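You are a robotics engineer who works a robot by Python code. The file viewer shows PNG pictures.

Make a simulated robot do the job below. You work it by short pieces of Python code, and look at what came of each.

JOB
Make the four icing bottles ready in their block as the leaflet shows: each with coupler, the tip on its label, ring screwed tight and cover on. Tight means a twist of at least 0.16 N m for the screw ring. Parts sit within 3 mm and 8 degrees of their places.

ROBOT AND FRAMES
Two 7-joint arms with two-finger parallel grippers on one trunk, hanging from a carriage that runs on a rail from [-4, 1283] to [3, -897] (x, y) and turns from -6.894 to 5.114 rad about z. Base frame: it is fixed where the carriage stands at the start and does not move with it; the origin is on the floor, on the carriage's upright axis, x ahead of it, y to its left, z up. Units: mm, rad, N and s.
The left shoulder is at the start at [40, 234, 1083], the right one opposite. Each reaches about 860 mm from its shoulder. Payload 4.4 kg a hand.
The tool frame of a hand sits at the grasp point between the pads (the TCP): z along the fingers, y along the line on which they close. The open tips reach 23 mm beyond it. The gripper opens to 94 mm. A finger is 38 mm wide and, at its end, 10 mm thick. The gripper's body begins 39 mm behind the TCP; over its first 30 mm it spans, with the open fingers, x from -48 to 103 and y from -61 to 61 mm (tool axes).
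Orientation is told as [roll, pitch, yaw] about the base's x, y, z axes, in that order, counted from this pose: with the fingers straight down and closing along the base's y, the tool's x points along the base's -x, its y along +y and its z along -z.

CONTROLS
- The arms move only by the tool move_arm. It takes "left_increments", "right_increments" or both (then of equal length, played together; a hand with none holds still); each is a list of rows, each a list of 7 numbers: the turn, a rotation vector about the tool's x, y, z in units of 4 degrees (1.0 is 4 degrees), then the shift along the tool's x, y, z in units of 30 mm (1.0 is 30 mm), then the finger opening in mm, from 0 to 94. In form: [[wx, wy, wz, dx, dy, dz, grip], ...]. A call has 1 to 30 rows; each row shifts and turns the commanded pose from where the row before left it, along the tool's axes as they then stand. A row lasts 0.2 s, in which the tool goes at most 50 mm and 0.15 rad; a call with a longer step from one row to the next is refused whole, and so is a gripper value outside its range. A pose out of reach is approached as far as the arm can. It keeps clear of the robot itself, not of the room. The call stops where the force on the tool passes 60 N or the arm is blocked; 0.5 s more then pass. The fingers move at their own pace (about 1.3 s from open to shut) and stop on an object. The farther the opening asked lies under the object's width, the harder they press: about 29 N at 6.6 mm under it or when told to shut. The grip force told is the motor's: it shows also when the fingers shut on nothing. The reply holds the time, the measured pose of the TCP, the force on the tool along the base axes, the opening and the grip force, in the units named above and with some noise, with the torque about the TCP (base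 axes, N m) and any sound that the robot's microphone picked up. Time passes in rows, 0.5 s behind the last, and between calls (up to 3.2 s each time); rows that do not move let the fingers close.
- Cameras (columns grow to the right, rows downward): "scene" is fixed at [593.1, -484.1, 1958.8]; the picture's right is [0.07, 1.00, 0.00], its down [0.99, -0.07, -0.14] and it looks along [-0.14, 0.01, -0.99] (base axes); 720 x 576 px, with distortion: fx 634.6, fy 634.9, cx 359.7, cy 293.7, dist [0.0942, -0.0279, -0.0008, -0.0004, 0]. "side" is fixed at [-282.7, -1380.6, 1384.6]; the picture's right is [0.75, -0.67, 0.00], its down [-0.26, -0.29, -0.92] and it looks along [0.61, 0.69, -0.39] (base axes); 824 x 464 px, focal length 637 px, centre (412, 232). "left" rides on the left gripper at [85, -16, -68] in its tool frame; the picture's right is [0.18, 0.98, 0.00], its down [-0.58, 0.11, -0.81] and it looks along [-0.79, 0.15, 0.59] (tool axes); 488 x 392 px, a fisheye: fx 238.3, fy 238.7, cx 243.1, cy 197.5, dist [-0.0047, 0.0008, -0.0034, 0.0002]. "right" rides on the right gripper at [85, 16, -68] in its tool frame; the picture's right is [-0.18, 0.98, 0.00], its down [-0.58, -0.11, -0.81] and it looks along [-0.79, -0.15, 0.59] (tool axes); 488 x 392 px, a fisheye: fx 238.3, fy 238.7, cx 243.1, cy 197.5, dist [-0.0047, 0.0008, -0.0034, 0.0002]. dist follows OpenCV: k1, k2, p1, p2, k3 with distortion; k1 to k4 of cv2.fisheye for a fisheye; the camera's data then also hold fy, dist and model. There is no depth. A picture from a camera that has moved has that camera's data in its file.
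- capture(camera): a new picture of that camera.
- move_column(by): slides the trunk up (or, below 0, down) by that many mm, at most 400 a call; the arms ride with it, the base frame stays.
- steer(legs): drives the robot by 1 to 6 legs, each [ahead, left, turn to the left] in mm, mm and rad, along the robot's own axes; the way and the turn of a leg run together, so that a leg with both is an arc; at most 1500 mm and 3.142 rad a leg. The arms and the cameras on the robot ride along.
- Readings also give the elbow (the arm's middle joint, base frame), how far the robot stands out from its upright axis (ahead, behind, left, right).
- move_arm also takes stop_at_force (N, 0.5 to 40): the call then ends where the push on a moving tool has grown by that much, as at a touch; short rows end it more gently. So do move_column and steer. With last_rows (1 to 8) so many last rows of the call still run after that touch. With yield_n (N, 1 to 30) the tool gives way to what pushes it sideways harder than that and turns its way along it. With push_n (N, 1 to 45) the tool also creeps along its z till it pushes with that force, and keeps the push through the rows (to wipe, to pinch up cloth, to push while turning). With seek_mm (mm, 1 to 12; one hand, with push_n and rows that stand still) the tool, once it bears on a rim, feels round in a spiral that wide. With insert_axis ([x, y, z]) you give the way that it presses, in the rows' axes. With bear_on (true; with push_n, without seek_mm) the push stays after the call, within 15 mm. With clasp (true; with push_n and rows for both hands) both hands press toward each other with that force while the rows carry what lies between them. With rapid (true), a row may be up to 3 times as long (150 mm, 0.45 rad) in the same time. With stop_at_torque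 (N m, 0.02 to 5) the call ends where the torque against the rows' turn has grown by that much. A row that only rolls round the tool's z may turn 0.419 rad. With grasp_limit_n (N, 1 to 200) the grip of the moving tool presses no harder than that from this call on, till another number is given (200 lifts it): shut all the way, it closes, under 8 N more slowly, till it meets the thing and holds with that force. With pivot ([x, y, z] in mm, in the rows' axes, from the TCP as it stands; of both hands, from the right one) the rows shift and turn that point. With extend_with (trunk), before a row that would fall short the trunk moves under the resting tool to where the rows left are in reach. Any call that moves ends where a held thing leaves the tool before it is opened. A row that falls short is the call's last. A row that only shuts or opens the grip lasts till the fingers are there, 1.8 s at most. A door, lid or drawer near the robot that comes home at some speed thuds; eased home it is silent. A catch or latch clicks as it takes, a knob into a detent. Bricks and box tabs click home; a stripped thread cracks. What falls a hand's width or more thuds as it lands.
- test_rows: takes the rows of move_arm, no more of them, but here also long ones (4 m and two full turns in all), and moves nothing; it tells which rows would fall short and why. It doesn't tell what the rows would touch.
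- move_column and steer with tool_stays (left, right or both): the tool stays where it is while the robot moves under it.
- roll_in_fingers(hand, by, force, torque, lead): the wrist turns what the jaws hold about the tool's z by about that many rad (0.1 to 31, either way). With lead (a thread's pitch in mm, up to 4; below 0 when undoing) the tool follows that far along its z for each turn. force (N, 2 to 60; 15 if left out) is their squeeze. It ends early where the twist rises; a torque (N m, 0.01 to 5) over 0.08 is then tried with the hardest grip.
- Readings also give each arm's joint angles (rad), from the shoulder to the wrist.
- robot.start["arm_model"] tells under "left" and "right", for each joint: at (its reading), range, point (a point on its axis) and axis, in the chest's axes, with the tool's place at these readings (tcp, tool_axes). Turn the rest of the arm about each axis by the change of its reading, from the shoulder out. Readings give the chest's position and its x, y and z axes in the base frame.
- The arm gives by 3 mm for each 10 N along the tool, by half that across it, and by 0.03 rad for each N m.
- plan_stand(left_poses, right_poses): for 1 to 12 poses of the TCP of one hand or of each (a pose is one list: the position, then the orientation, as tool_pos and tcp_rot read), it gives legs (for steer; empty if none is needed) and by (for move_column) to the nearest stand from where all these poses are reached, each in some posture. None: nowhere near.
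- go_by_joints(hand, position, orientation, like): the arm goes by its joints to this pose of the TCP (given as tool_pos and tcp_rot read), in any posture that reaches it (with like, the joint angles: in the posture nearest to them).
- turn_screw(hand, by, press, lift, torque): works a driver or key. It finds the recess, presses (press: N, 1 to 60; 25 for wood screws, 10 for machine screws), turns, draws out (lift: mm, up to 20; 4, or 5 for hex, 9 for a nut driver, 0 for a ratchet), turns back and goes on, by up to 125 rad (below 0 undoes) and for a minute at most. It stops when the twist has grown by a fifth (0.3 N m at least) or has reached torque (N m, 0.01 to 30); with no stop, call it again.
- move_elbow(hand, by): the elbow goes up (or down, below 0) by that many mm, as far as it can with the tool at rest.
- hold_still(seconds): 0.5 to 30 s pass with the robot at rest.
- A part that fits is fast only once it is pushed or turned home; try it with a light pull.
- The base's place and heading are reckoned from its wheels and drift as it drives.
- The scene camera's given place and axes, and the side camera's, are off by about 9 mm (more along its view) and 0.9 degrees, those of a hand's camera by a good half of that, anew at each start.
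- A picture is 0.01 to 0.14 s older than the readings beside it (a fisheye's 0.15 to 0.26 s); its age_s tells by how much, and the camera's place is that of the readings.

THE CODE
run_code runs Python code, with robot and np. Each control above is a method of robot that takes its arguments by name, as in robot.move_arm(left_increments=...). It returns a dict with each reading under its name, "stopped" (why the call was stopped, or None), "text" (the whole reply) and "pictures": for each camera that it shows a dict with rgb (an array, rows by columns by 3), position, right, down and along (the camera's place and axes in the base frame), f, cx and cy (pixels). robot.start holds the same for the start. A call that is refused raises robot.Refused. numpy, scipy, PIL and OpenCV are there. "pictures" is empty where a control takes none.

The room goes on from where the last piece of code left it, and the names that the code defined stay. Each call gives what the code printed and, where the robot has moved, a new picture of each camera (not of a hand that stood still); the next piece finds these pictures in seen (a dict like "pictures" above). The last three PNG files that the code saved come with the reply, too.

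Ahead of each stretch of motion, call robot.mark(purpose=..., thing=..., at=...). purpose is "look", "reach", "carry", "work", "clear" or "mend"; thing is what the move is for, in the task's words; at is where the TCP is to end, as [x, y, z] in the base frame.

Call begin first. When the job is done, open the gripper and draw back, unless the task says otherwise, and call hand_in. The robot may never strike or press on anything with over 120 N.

Request:
begin()

```text
The code runs in /workdir/runs/start0.
clock: 0.0
left_tool_pos: [507.9, -58.6, 1110.4]
left_tcp_rot: [-0.001, 0.0, 0.002]
left_force: [0.5, -0.1, 0.0]
left_torque: [0.03, 0.0, 0.0]
left_grip_width: 93.9
left_finger_force: 0.0
left_joint angles: [1.672, 0.044, -1.147, 1.367, 1.588, -2.011, 1.349]
left_elbow: [411.3, 221.9, 1133.8]
right_tool_pos: [330.5, -431.1, 1114.5]
right_tcp_rot: [0.001, 0.001, 0.002]
right_force: [0.5, 0.1, -0.5]
right_torque: [0.0, -0.03, -0.02]
right_grip_width: 93.7
right_finger_force: 0.0
right_joint angles: [0.209, 2.012, 0.101, 2.117, 2.107, -1.607, 0.531]
right_elbow: [37.7, -571.8, 1248.4]
trunk travel left (down, up): [-300.0, 470.0]
robot x, y, heading: [1.6, 1.1, 0.001]
stands out: [556.0, 94.0, 304.0, 654.0]
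chest position: [0.6, -1.4, 1083.9]
chest axes: [[1.0, 0.0, 0.0], [0.0, 1.0, 0.0], [0.0, 0.0, 1.0]]
at 0 s; pictures: scene, right, left, side
```

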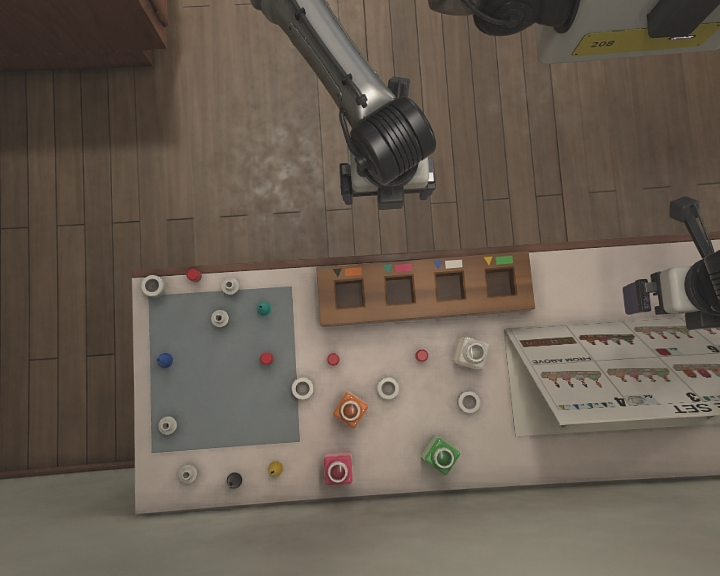

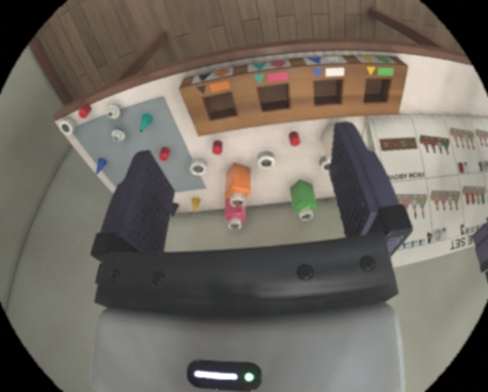

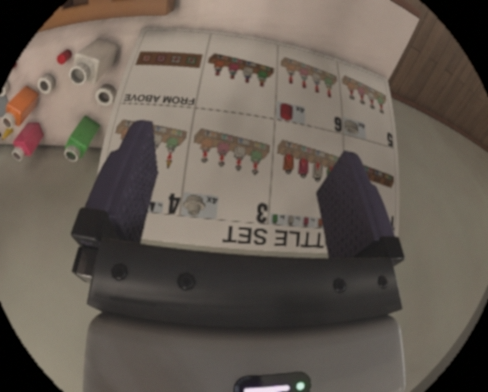

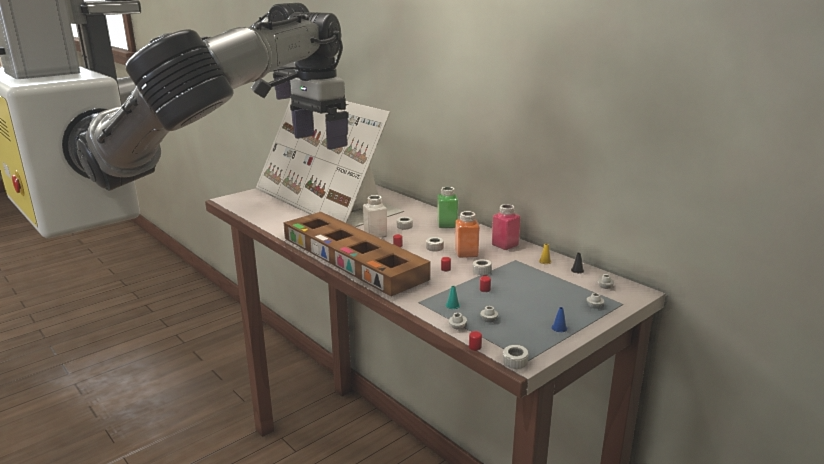

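```python
import os, json
from PIL import Image
print(os.getcwd())
st=robot.start
print(st.keys())
for k,v in st['pictures'].items():
    print(k,{a:(b if a!='rgb' else b.shape) for a,b in v.items()})
print(json.dumps(st['arm_model'],default=str)[:3000])
def crop(rgb,box,s,name,rot=0):
    im=Image.fromarray(rgb).crop(box); im=im.resize((int(im.width*s),int(im.height*s)),Image.LANCZOS)
    if rot: im=im.rotate(rot,expand=True)
    im.save(name); return im
P=st['pictures']
crop(P['left']['rgb'],(90,10,420,270),4,'a.png',180)
crop(P['side']['rgb'],(240,90,410,230),7,'b.png')
crop(P['scene']['rgb'],(490,300,720,450),6,'c.png',180)
```

```text
/workdir/runs/start0
dict_keys(['stopped', 'text', 'clock', 'left_tool_pos', 'left_tcp_rot', 'left_force', 'left_torque', 'left_grip_width', 'left_finger_force', 'left_joint angles', 'left_elbow', 'right_tool_pos', 'right_tcp_rot', 'right_force', 'right_torque', 'right_grip_width', 'right_finger_force', 'right_joint angles', 'right_elbow', 'trunk travel left (down, up)', 'robot x, y, heading', 'stands out', 'chest position', 'chest axes', 'pictures', 'arm_model'])
scene {'position': array([ 593.1, -484.1, 1958.8]), 'right': array([0.0677, 0.9977, 0.    ]), 'down': array([ 0.988 , -0.0671, -0.1391]), 'along': array([-0.1387,  0.0094, -0.9903]), 'f': 634.6, 'cx': 359.7, 'cy': 293.7, 'fy': 634.9, 'dist': array([ 0.0942, -0.0279, -0.0008, -0.0004,  0.    ]), 'model': 'radial', 'age_s': 0.075, 'rgb': (576, 720, 3)}
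right {'position': array([ 244.6, -414.2, 1182.4]), 'right': array([1.838e-01, 9.830e-01, 2.000e-04]), 'down': array([ 0.583 , -0.1092,  0.8052]), 'along': array([ 0.7915, -0.1478, -0.5931]), 'f': 238.3, 'cx': 243.1, 'cy': 197.5, 'fy': 238.7, 'dist': array([-0.0047,  0.0008, -0.0034,  0.0002]), 'model': 'fisheye', 'age_s': 0.172, 'rgb': (392, 488, 3)}
left {'position': array([ 423.3,  -73.3, 1178.2]), 'right': array([-0.1872,  0.9823,  0.0012]), 'down': array([0.5817, 0.1098, 0.806 ]), 'along': array([ 0.7916,  0.1516, -0.592 ]), 'f': 238.3, 'cx': 243.1, 'cy': 197.5, 'fy': 238.7, 'dist': array([-0.0047,  0.0008, -0.0034,  0.0002]), 'model': 'fisheye', 'age_s': 0.175, 'rgb': (392, 488, 3)}
side {'position': array([ -282.7, -1380.6,  1384.6]), 'right': array([ 0.7459, -0.6661,  0.    ]), 'down': array([-0.2564, -0.2872, -0.9229]), 'along': array([ 0.6147,  0.6884, -0.385 ]), 'f': 637.4, 'cx': 412.0, 'cy': 232.0, 'age_s': 0.088, 'rgb': (464, 824, 3)}
{"left": {"at": [1.6715, 0.04381, -1.1472, 1.36659, 1.58755, -2.0101, 1.34931], "range": [[-1.15192, 2.96706], [-0.40143, 2.56563], [-2.56563, 2.56563], [0.03491, 2.51327], [-2.86234, 2.86234], [-2.00713, 2.00713], [-3.00197, 3.00197]], "point": [[40.0, 161.4, 0.0], [40.0, 234.4, 0.0], [151.7, 239.3, 11.3], [412.2, 222.3, 50.5], [463.5, 137.4, 95.2], [507.8, -58.0, 189.2], [507.7, -58.0, 134.2]], "axis": [[0.0, -1.0, 0.0], [-0.1005, 0.0, 0.9949], [-0.994, -0.0438, -0.1004], [0.1096, -0.4106, -0.9052], [-0.2, 0.883, -0.4247], [-0.9753, -0.2207, 0.0005], [0.0007, -0.0005, 1.0]], "slides": [false, false, false, false, false, false, false], "tcp": [507.6, -57.9, 27.2], "tool_axes": [[-1.0, -0.0011, 0.0007], [-0.0011, 1.0, 0.0005], [-0.0007, 0.0005, -1.0]]}, "right": {"at": [0.20979, 2.01202, 0.10071, 2.11639, 2.10696, -1.60762, 0.52971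], "range": [[-1.15192, 2.96706], [-0.40143, 2.56563], [-2.56563, 2.56563], [0.03491, 2.51327], [-2.86234, 2.86234], [-2.00713, 2.00713], [-3.00197, 3.00197]], "point": [[40.0, -161.4, 0.0], [40.0, -234.3, 0.0], [30.0, -335.9, 46.9], [36.5, -571.6, 165.7], [139.4, -542.4, 185.5], [330.1, -430.4, 193.6], [330.1, -430.5, 138.6]], "axis": [[0.0, -1.0, 0.0], [-0.9781, 0.0, -0.2083], [-0.089, -0.9042, 0.4177], [-0.2858, 0.4249, 0.8589], [0.8618, 0.5059, 0.0365], [0.5062, -0.8624, 0.0002], [-0.0001, -0.0003, -1.0]], "slides": [false, false, false, false, false, false, false], "tcp": [330.1, -430.5, 31.6], "tool_axes": [[-1.0, -0.001, 0.0001], [-0.001, 1.0, -0.0003], [-0.0001, -0.0003, -1.0]]}}
at 0 s; pictures: a.png, b.png, c.png
```

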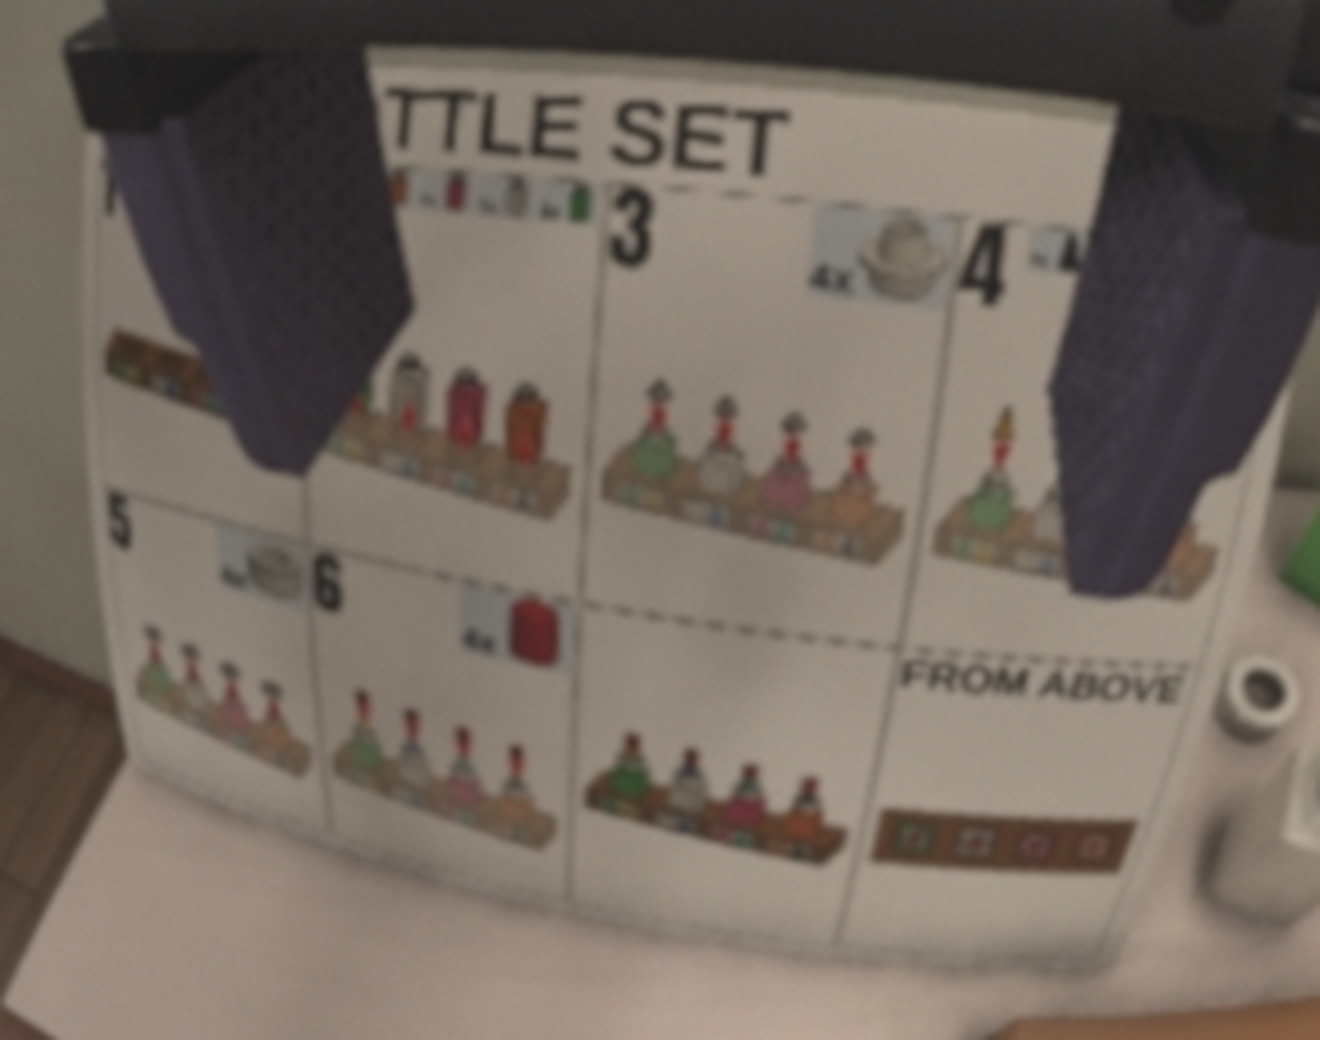

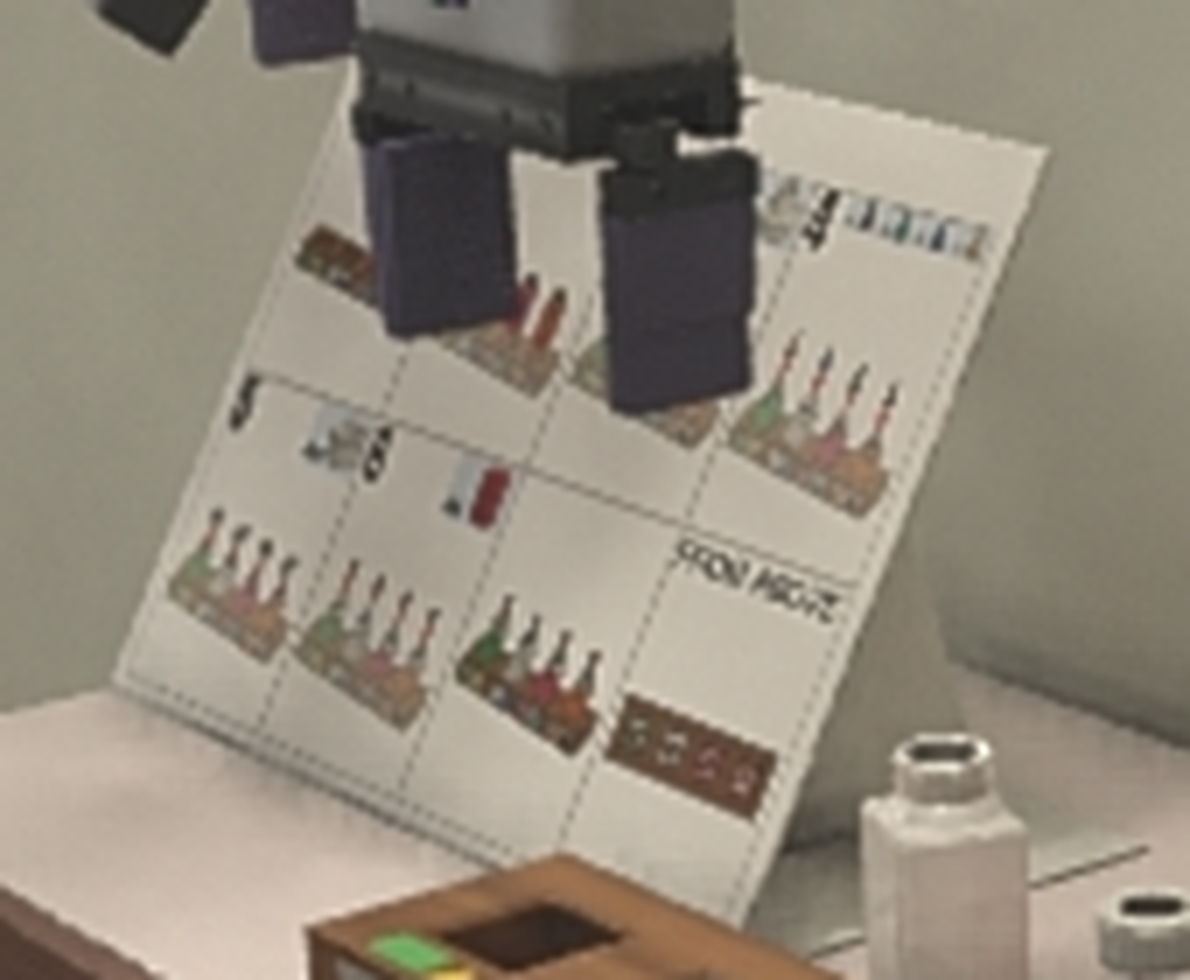

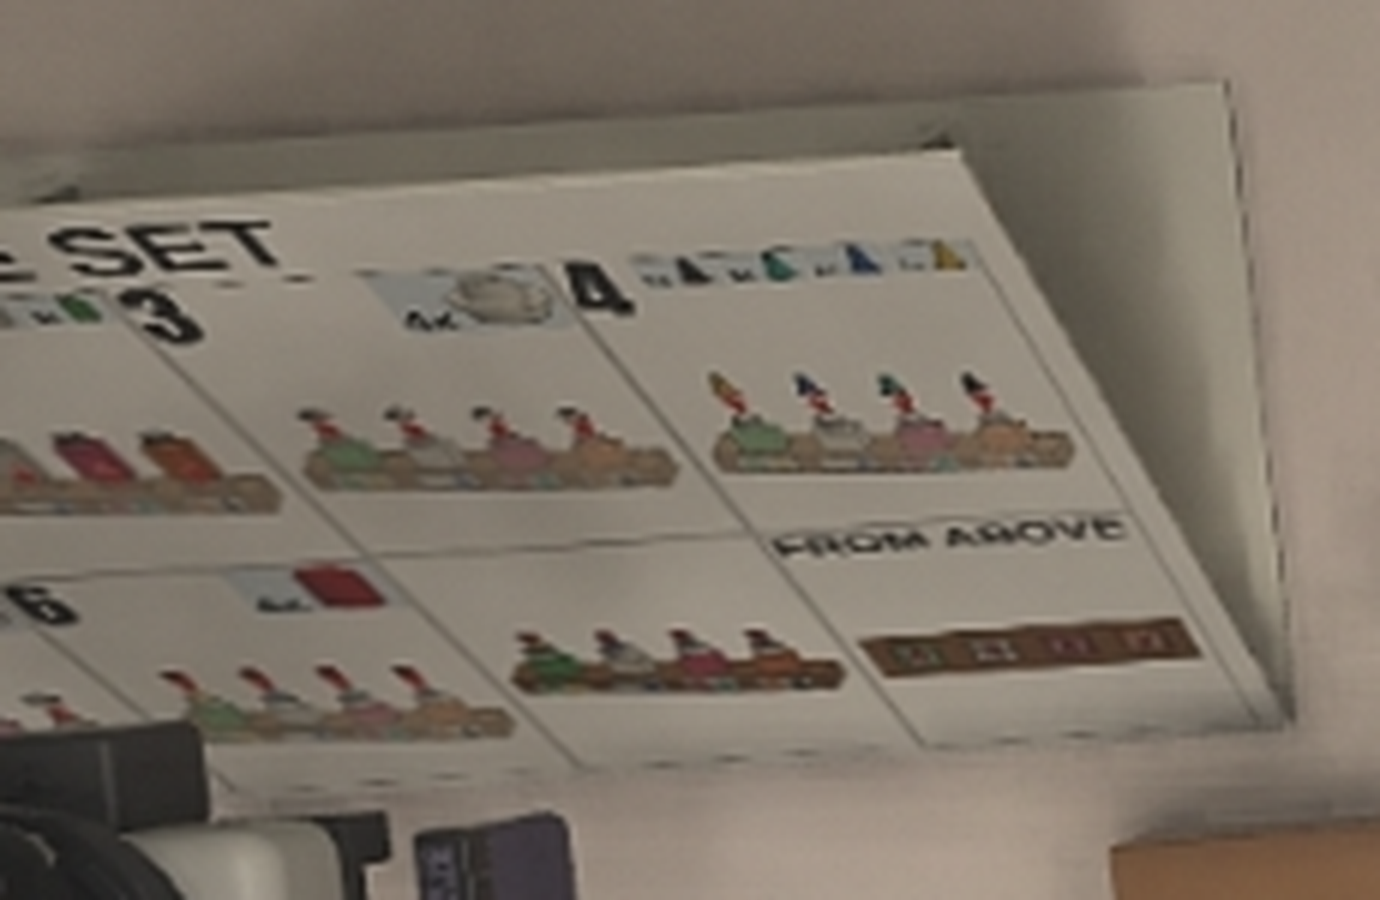

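```python
import cv2
def cap(cam,n=8):
    acc=None
    for i in range(n):
        r=robot.capture(camera=cam); p=r['pictures'][cam]
        acc=p['rgb'].astype(np.float32) if acc is None else acc+p['rgb']
    q=dict(p); q['rgb']=np.clip(acc/n+0.5,0,255).astype(np.uint8); q['f32']=acc/n
    return q,r
S0={}
for c in ['scene','side','left','right']:
    S0[c],r=cap(c,10)
print(r['text'])
def crop(rgb,box,s,name,rot=0,gain=1.0,grid=0):
    from PIL import ImageDraw
    a=np.clip(rgb.astype(np.float32)*gain,0,255).astype(np.uint8)
    im=Image.fromarray(a).crop(box); im=im.resize((int(im.width*s),int(im.height*s)),Image.BICUBIC)
    if grid:
        d=ImageDraw.Draw(im)
        for x in range((box[0]//grid+1)*grid,box[2],grid):
            X=(x-box[0]+0.5)*s; d.line([(X,0),(X,8)],fill=(255,255,0)); d.text((X+2,8),str(x),fill=(255,255,0))
        for y in range((box[1]//grid+1)*grid,box[3],grid):
            Y=(y-box[1]+0.5)*s; d.line([(0,Y),(8,Y)],fill=(255,255,0)); d.text((10,Y-4),str(y),fill=(255,255,0))
    if rot: im=im.rotate(rot,expand=True)
    if name: im.save(name)
    return im
crop(S0['side']['rgb'],(410,230,670,400),6,'a.png',grid=20)
crop(S0['side']['rgb'],(275,175,535,305),6,'b.png',grid=20)
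crop(S0['scene']['rgb'],(120,240,550,520),3.6,'c.png',gain=1.4,grid=20)
```

```text
taken
at 0 s; pictures: a.png, b.png, c.png
```

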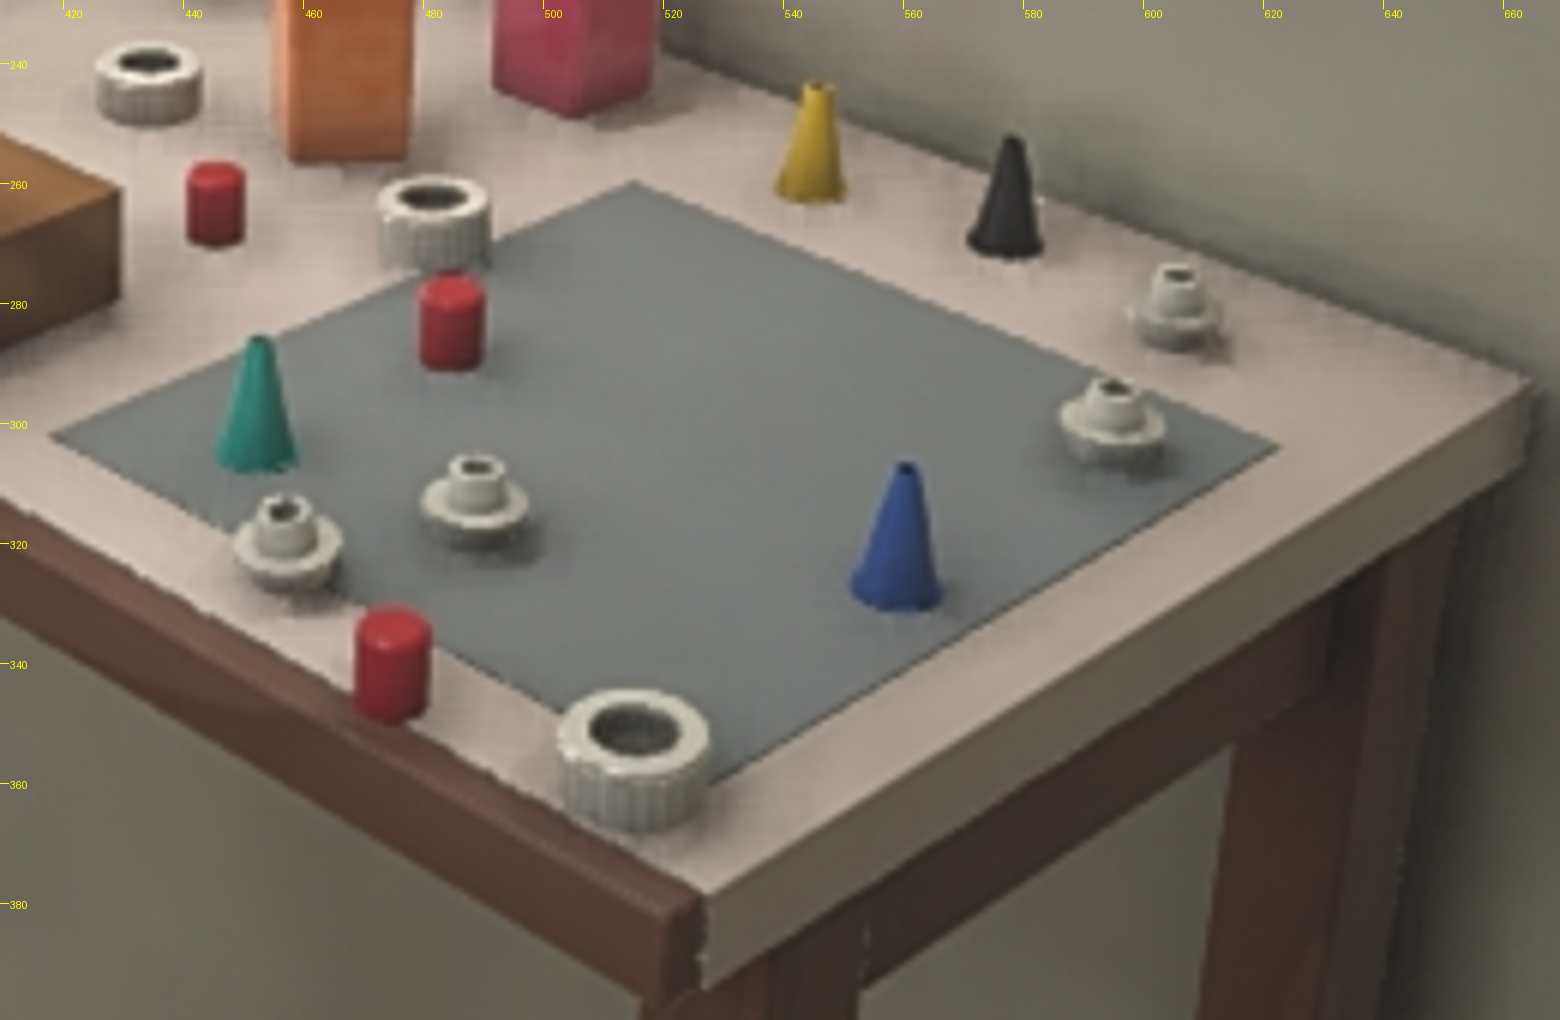

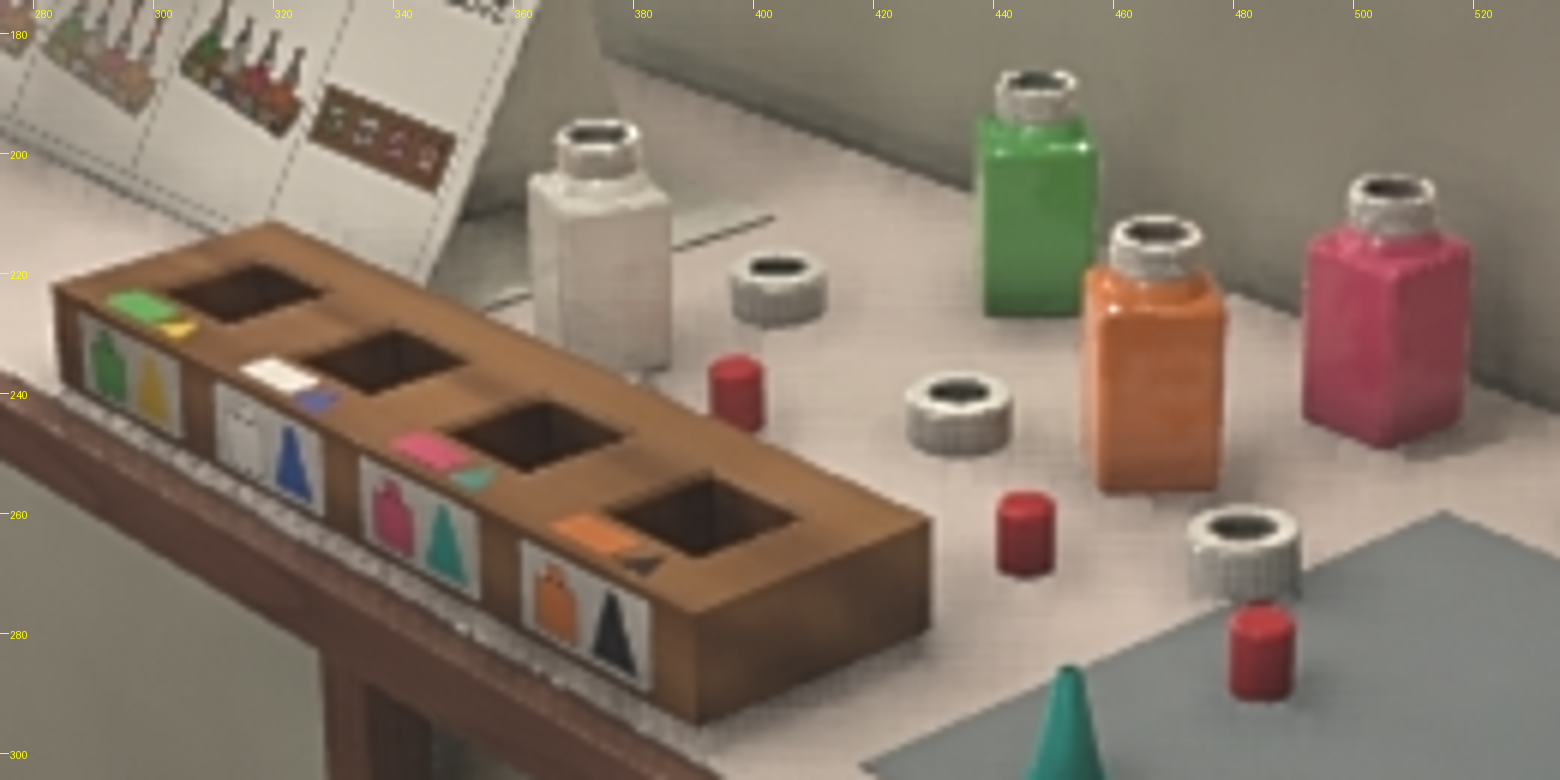

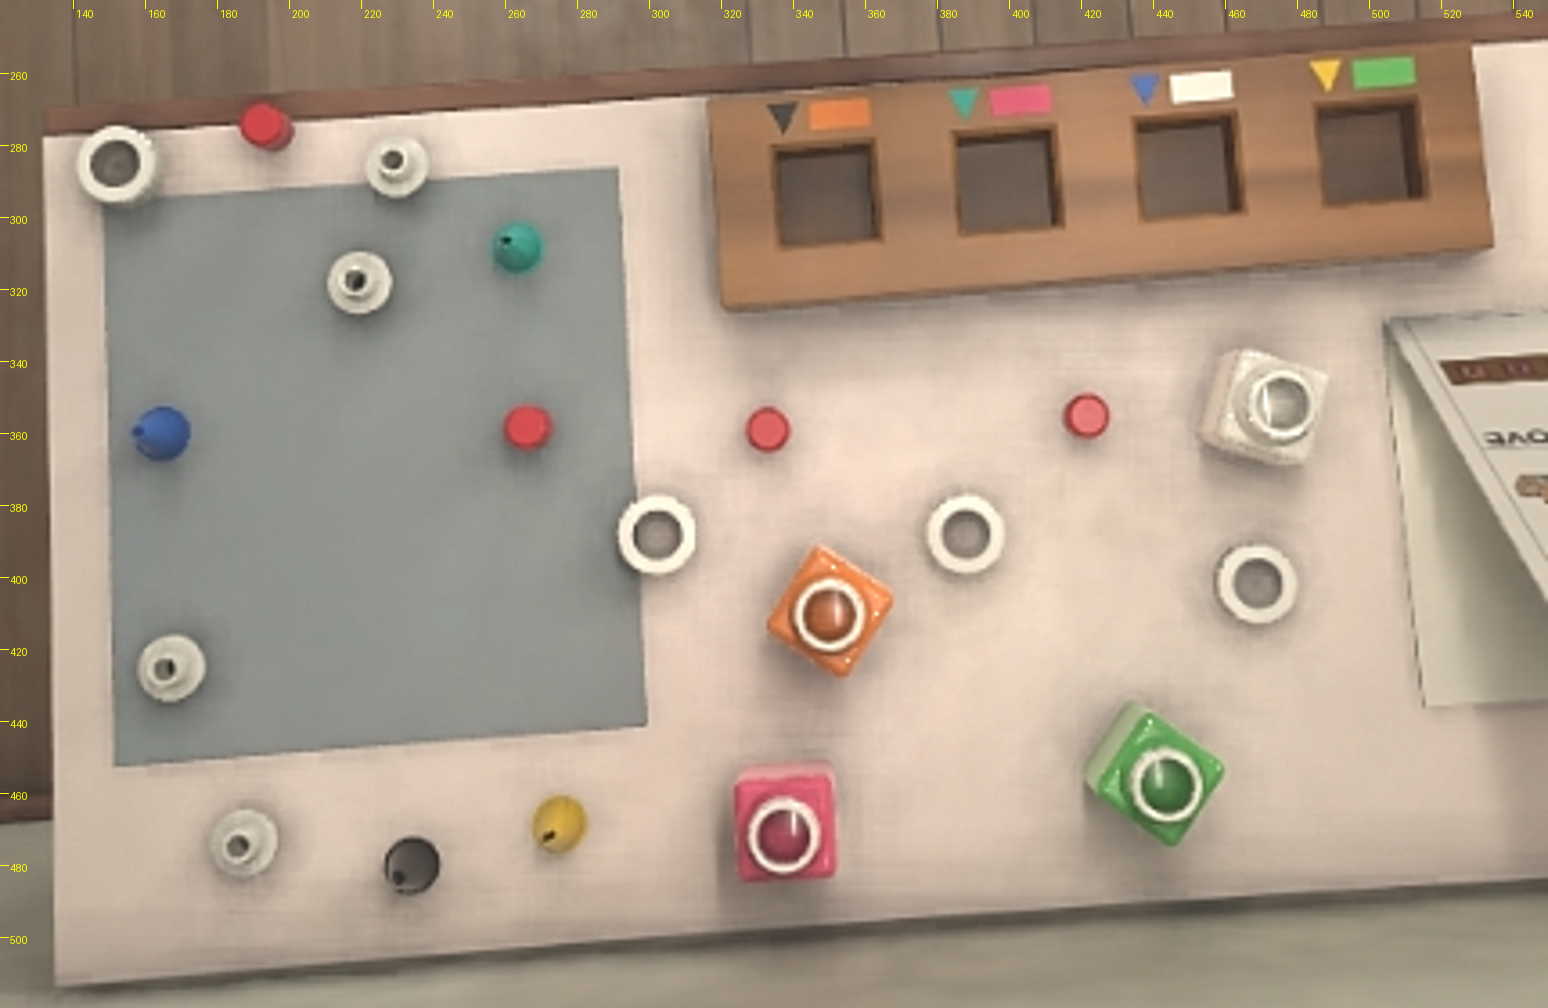

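```python
from scipy.spatial.transform import Rotation as Rot
from scipy.optimize import least_squares
def camR(c): return np.array([c['right'],c['down'],c['along']],float)
def ortho(R):
    u,s,v=np.linalg.svd(R); return u@v
def proj(c,X):
    X=np.atleast_2d(np.array(X,float)); Y=(X-np.array(c['position']))@camR(c).T
    fx=c['f']; fy=c.get('fy',fx); m=c.get('model')
    if m=='fisheye':
        r=np.hypot(Y[:,0],Y[:,1]); th=np.arctan2(r,Y[:,2]); k=c['dist']
        td=th*(1+k[0]*th**2+k[1]*th**4+k[2]*th**6+k[3]*th**8)
        x=Y[:,0]/np.maximum(r,1e-9)*td; y=Y[:,1]/np.maximum(r,1e-9)*td
    else:
        x=Y[:,0]/Y[:,2]; y=Y[:,1]/Y[:,2]
        if m=='radial':
            k1,k2,p1,p2,k3=c['dist']; r2=x*x+y*y; g=1+k1*r2+k2*r2**2+k3*r2**3
            x,y=x*g+2*p1*x*y+p2*(r2+2*x*x), y*g+p1*(r2+2*y*y)+2*p2*x*y
    return np.stack([fx*x+c['cx'],fy*y+c['cy']],1)
def ray(c,uv):
    uv=np.atleast_2d(np.array(uv,float)); fx=c['f']; fy=c.get('fy',fx); m=c.get('model')
    x=(uv[:,0]-c['cx'])/fx; y=(uv[:,1]-c['cy'])/fy
    if m=='fisheye':
        td=np.hypot(x,y); th=td.copy(); k=c['dist']
        for i in range(20): th=td/(1+k[0]*th**2+k[1]*th**4+k[2]*th**6+k[3]*th**8)
        s=np.sin(th)/np.maximum(td,1e-9); d=np.stack([x*s,y*s,np.cos(th)],1)
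    else:
        if m=='radial':
            k1,k2,p1,p2,k3=c['dist']; x0,y0=x.copy(),y.copy()
            for i in range(20):
                r2=x*x+y*y; g=1+k1*r2+k2*r2**2+k3*r2**3
                x,y=(x0-2*p1*x*y-p2*(r2+2*x*x))/g,(y0-p1*(r2+2*y*y)-2*p2*x*y)/g
        d=np.stack([x,y,np.ones_like(x)],1)
    d=d@camR(c); return d/np.linalg.norm(d,axis=1,keepdims=True)
def onz(c,uv,z):
    d=ray(c,uv); p=np.array(c['position']); t=(z-p[2])/d[:,2]; return p+d*t[:,None]
def tri(obs):
    A=np.zeros((3,3)); b=np.zeros(3)
    for c,uv in obs:
        d=ray(c,uv)[0]; M=np.eye(3)-np.outer(d,d); A+=M; b+=M@np.array(c['position'])
    X=np.linalg.solve(A,b); return X,[np.round(proj(c,X)[0]-np.array(uv),1) for c,uv in obs]
np.set_printoptions(precision=2,suppress=True,linewidth=160)
def cs(x,y): return (120+x/3.6-0.5,240+y/3.6-0.5)
def ca(x,y): return (410+x/6-0.5,230+y/6-0.5)
def cb(x,y): return (275+x/6-0.5,175+y/6-0.5)
pts={'matA':(cs(619,167),ca(49,436)),'matB':(cs(648,726),ca(633,180)),'matC':(cs(114,767),ca(1282,447)),
'tabNR':(cs(43,137),ca(706,893)),'tabFR':(cs(55,986),ca(1532,381)),
'blk1':(cs(707,99),cb(697,613)),'blk2':(cs(723,311),cb(932,519)),'blk3':(cs(1494,246),cb(272,222)),'blk4':(cs(1471,42),cb(51,287)),
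'white':(cs(1281,405),cb(598,133)),'green':(cs(1166,785),cb(1036,80)),'orange':(cs(829,615),cb(1156,231)),'pink':(cs(784,835),cb(1392,187))}
for k,(a,b) in pts.items(): print(k,*tri([(S0['scene'],a),(S0['side'],b)]))
crop(S0['right']['rgb'],(50,45,250,235),7,'a.png',gain=1.3,grid=20)
crop(S0['right']['rgb'],(220,45,420,235),7,'b.png',gain=1.3,grid=20)
crop(S0['left']['rgb'],(0,0,190,175),7,'c.png',gain=1.3,grid=20)
```

```text
matA [ 415.02 -602.67  807.68] [array([-2.9,  3.5]), array([-4.5, -0.3])]
matB [ 692.76 -603.7   807.77] [array([-3.7,  3.8]), array([-4.3,  0.3])]
matC [ 691.55 -862.48  807.01] [array([-4.2,  3.4]), array([-4.7,  0.8])]
tabNR [ 378.98 -890.62  807.61] [array([-3.2,  2.8]), array([-4.9,  0.2])]
tabFR [ 790.42 -891.56  805.88] [array([-4.5,  3.6]), array([-4.6,  1. ])]
blk1 [ 391.3  -553.44  850.5 ] [array([-3. ,  3.8]), array([-4.5, -0.4])]
blk2 [ 495.05 -551.35  848.94] [array([-2.7,  3.2]), array([-3.7, -0.2])]
blk3 [ 489.68 -175.81  849.56] [array([-2.7,  3.8]), array([-3.4, -0.7])]
blk4 [ 388.89 -176.33  849.32] [array([-2.7,  4. ]), array([-3.6, -0.9])]
white [ 560.96 -294.8   900.69] [array([-2.9,  3.8]), array([-3.4, -0.5])]
green [ 726.16 -363.23  901.01] [array([-3.3,  4. ]), array([-3.5, -0.1])]
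orange [ 641.72 -509.16  900.24] [array([-3.4,  3.8]), array([-3.9,  0. ])]
pink [ 736.59 -536.17  900.36] [array([-3.9,  4.2]), array([-4.1,  0.3])]
at 0 s; pictures: a.png, b.png, c.png
```

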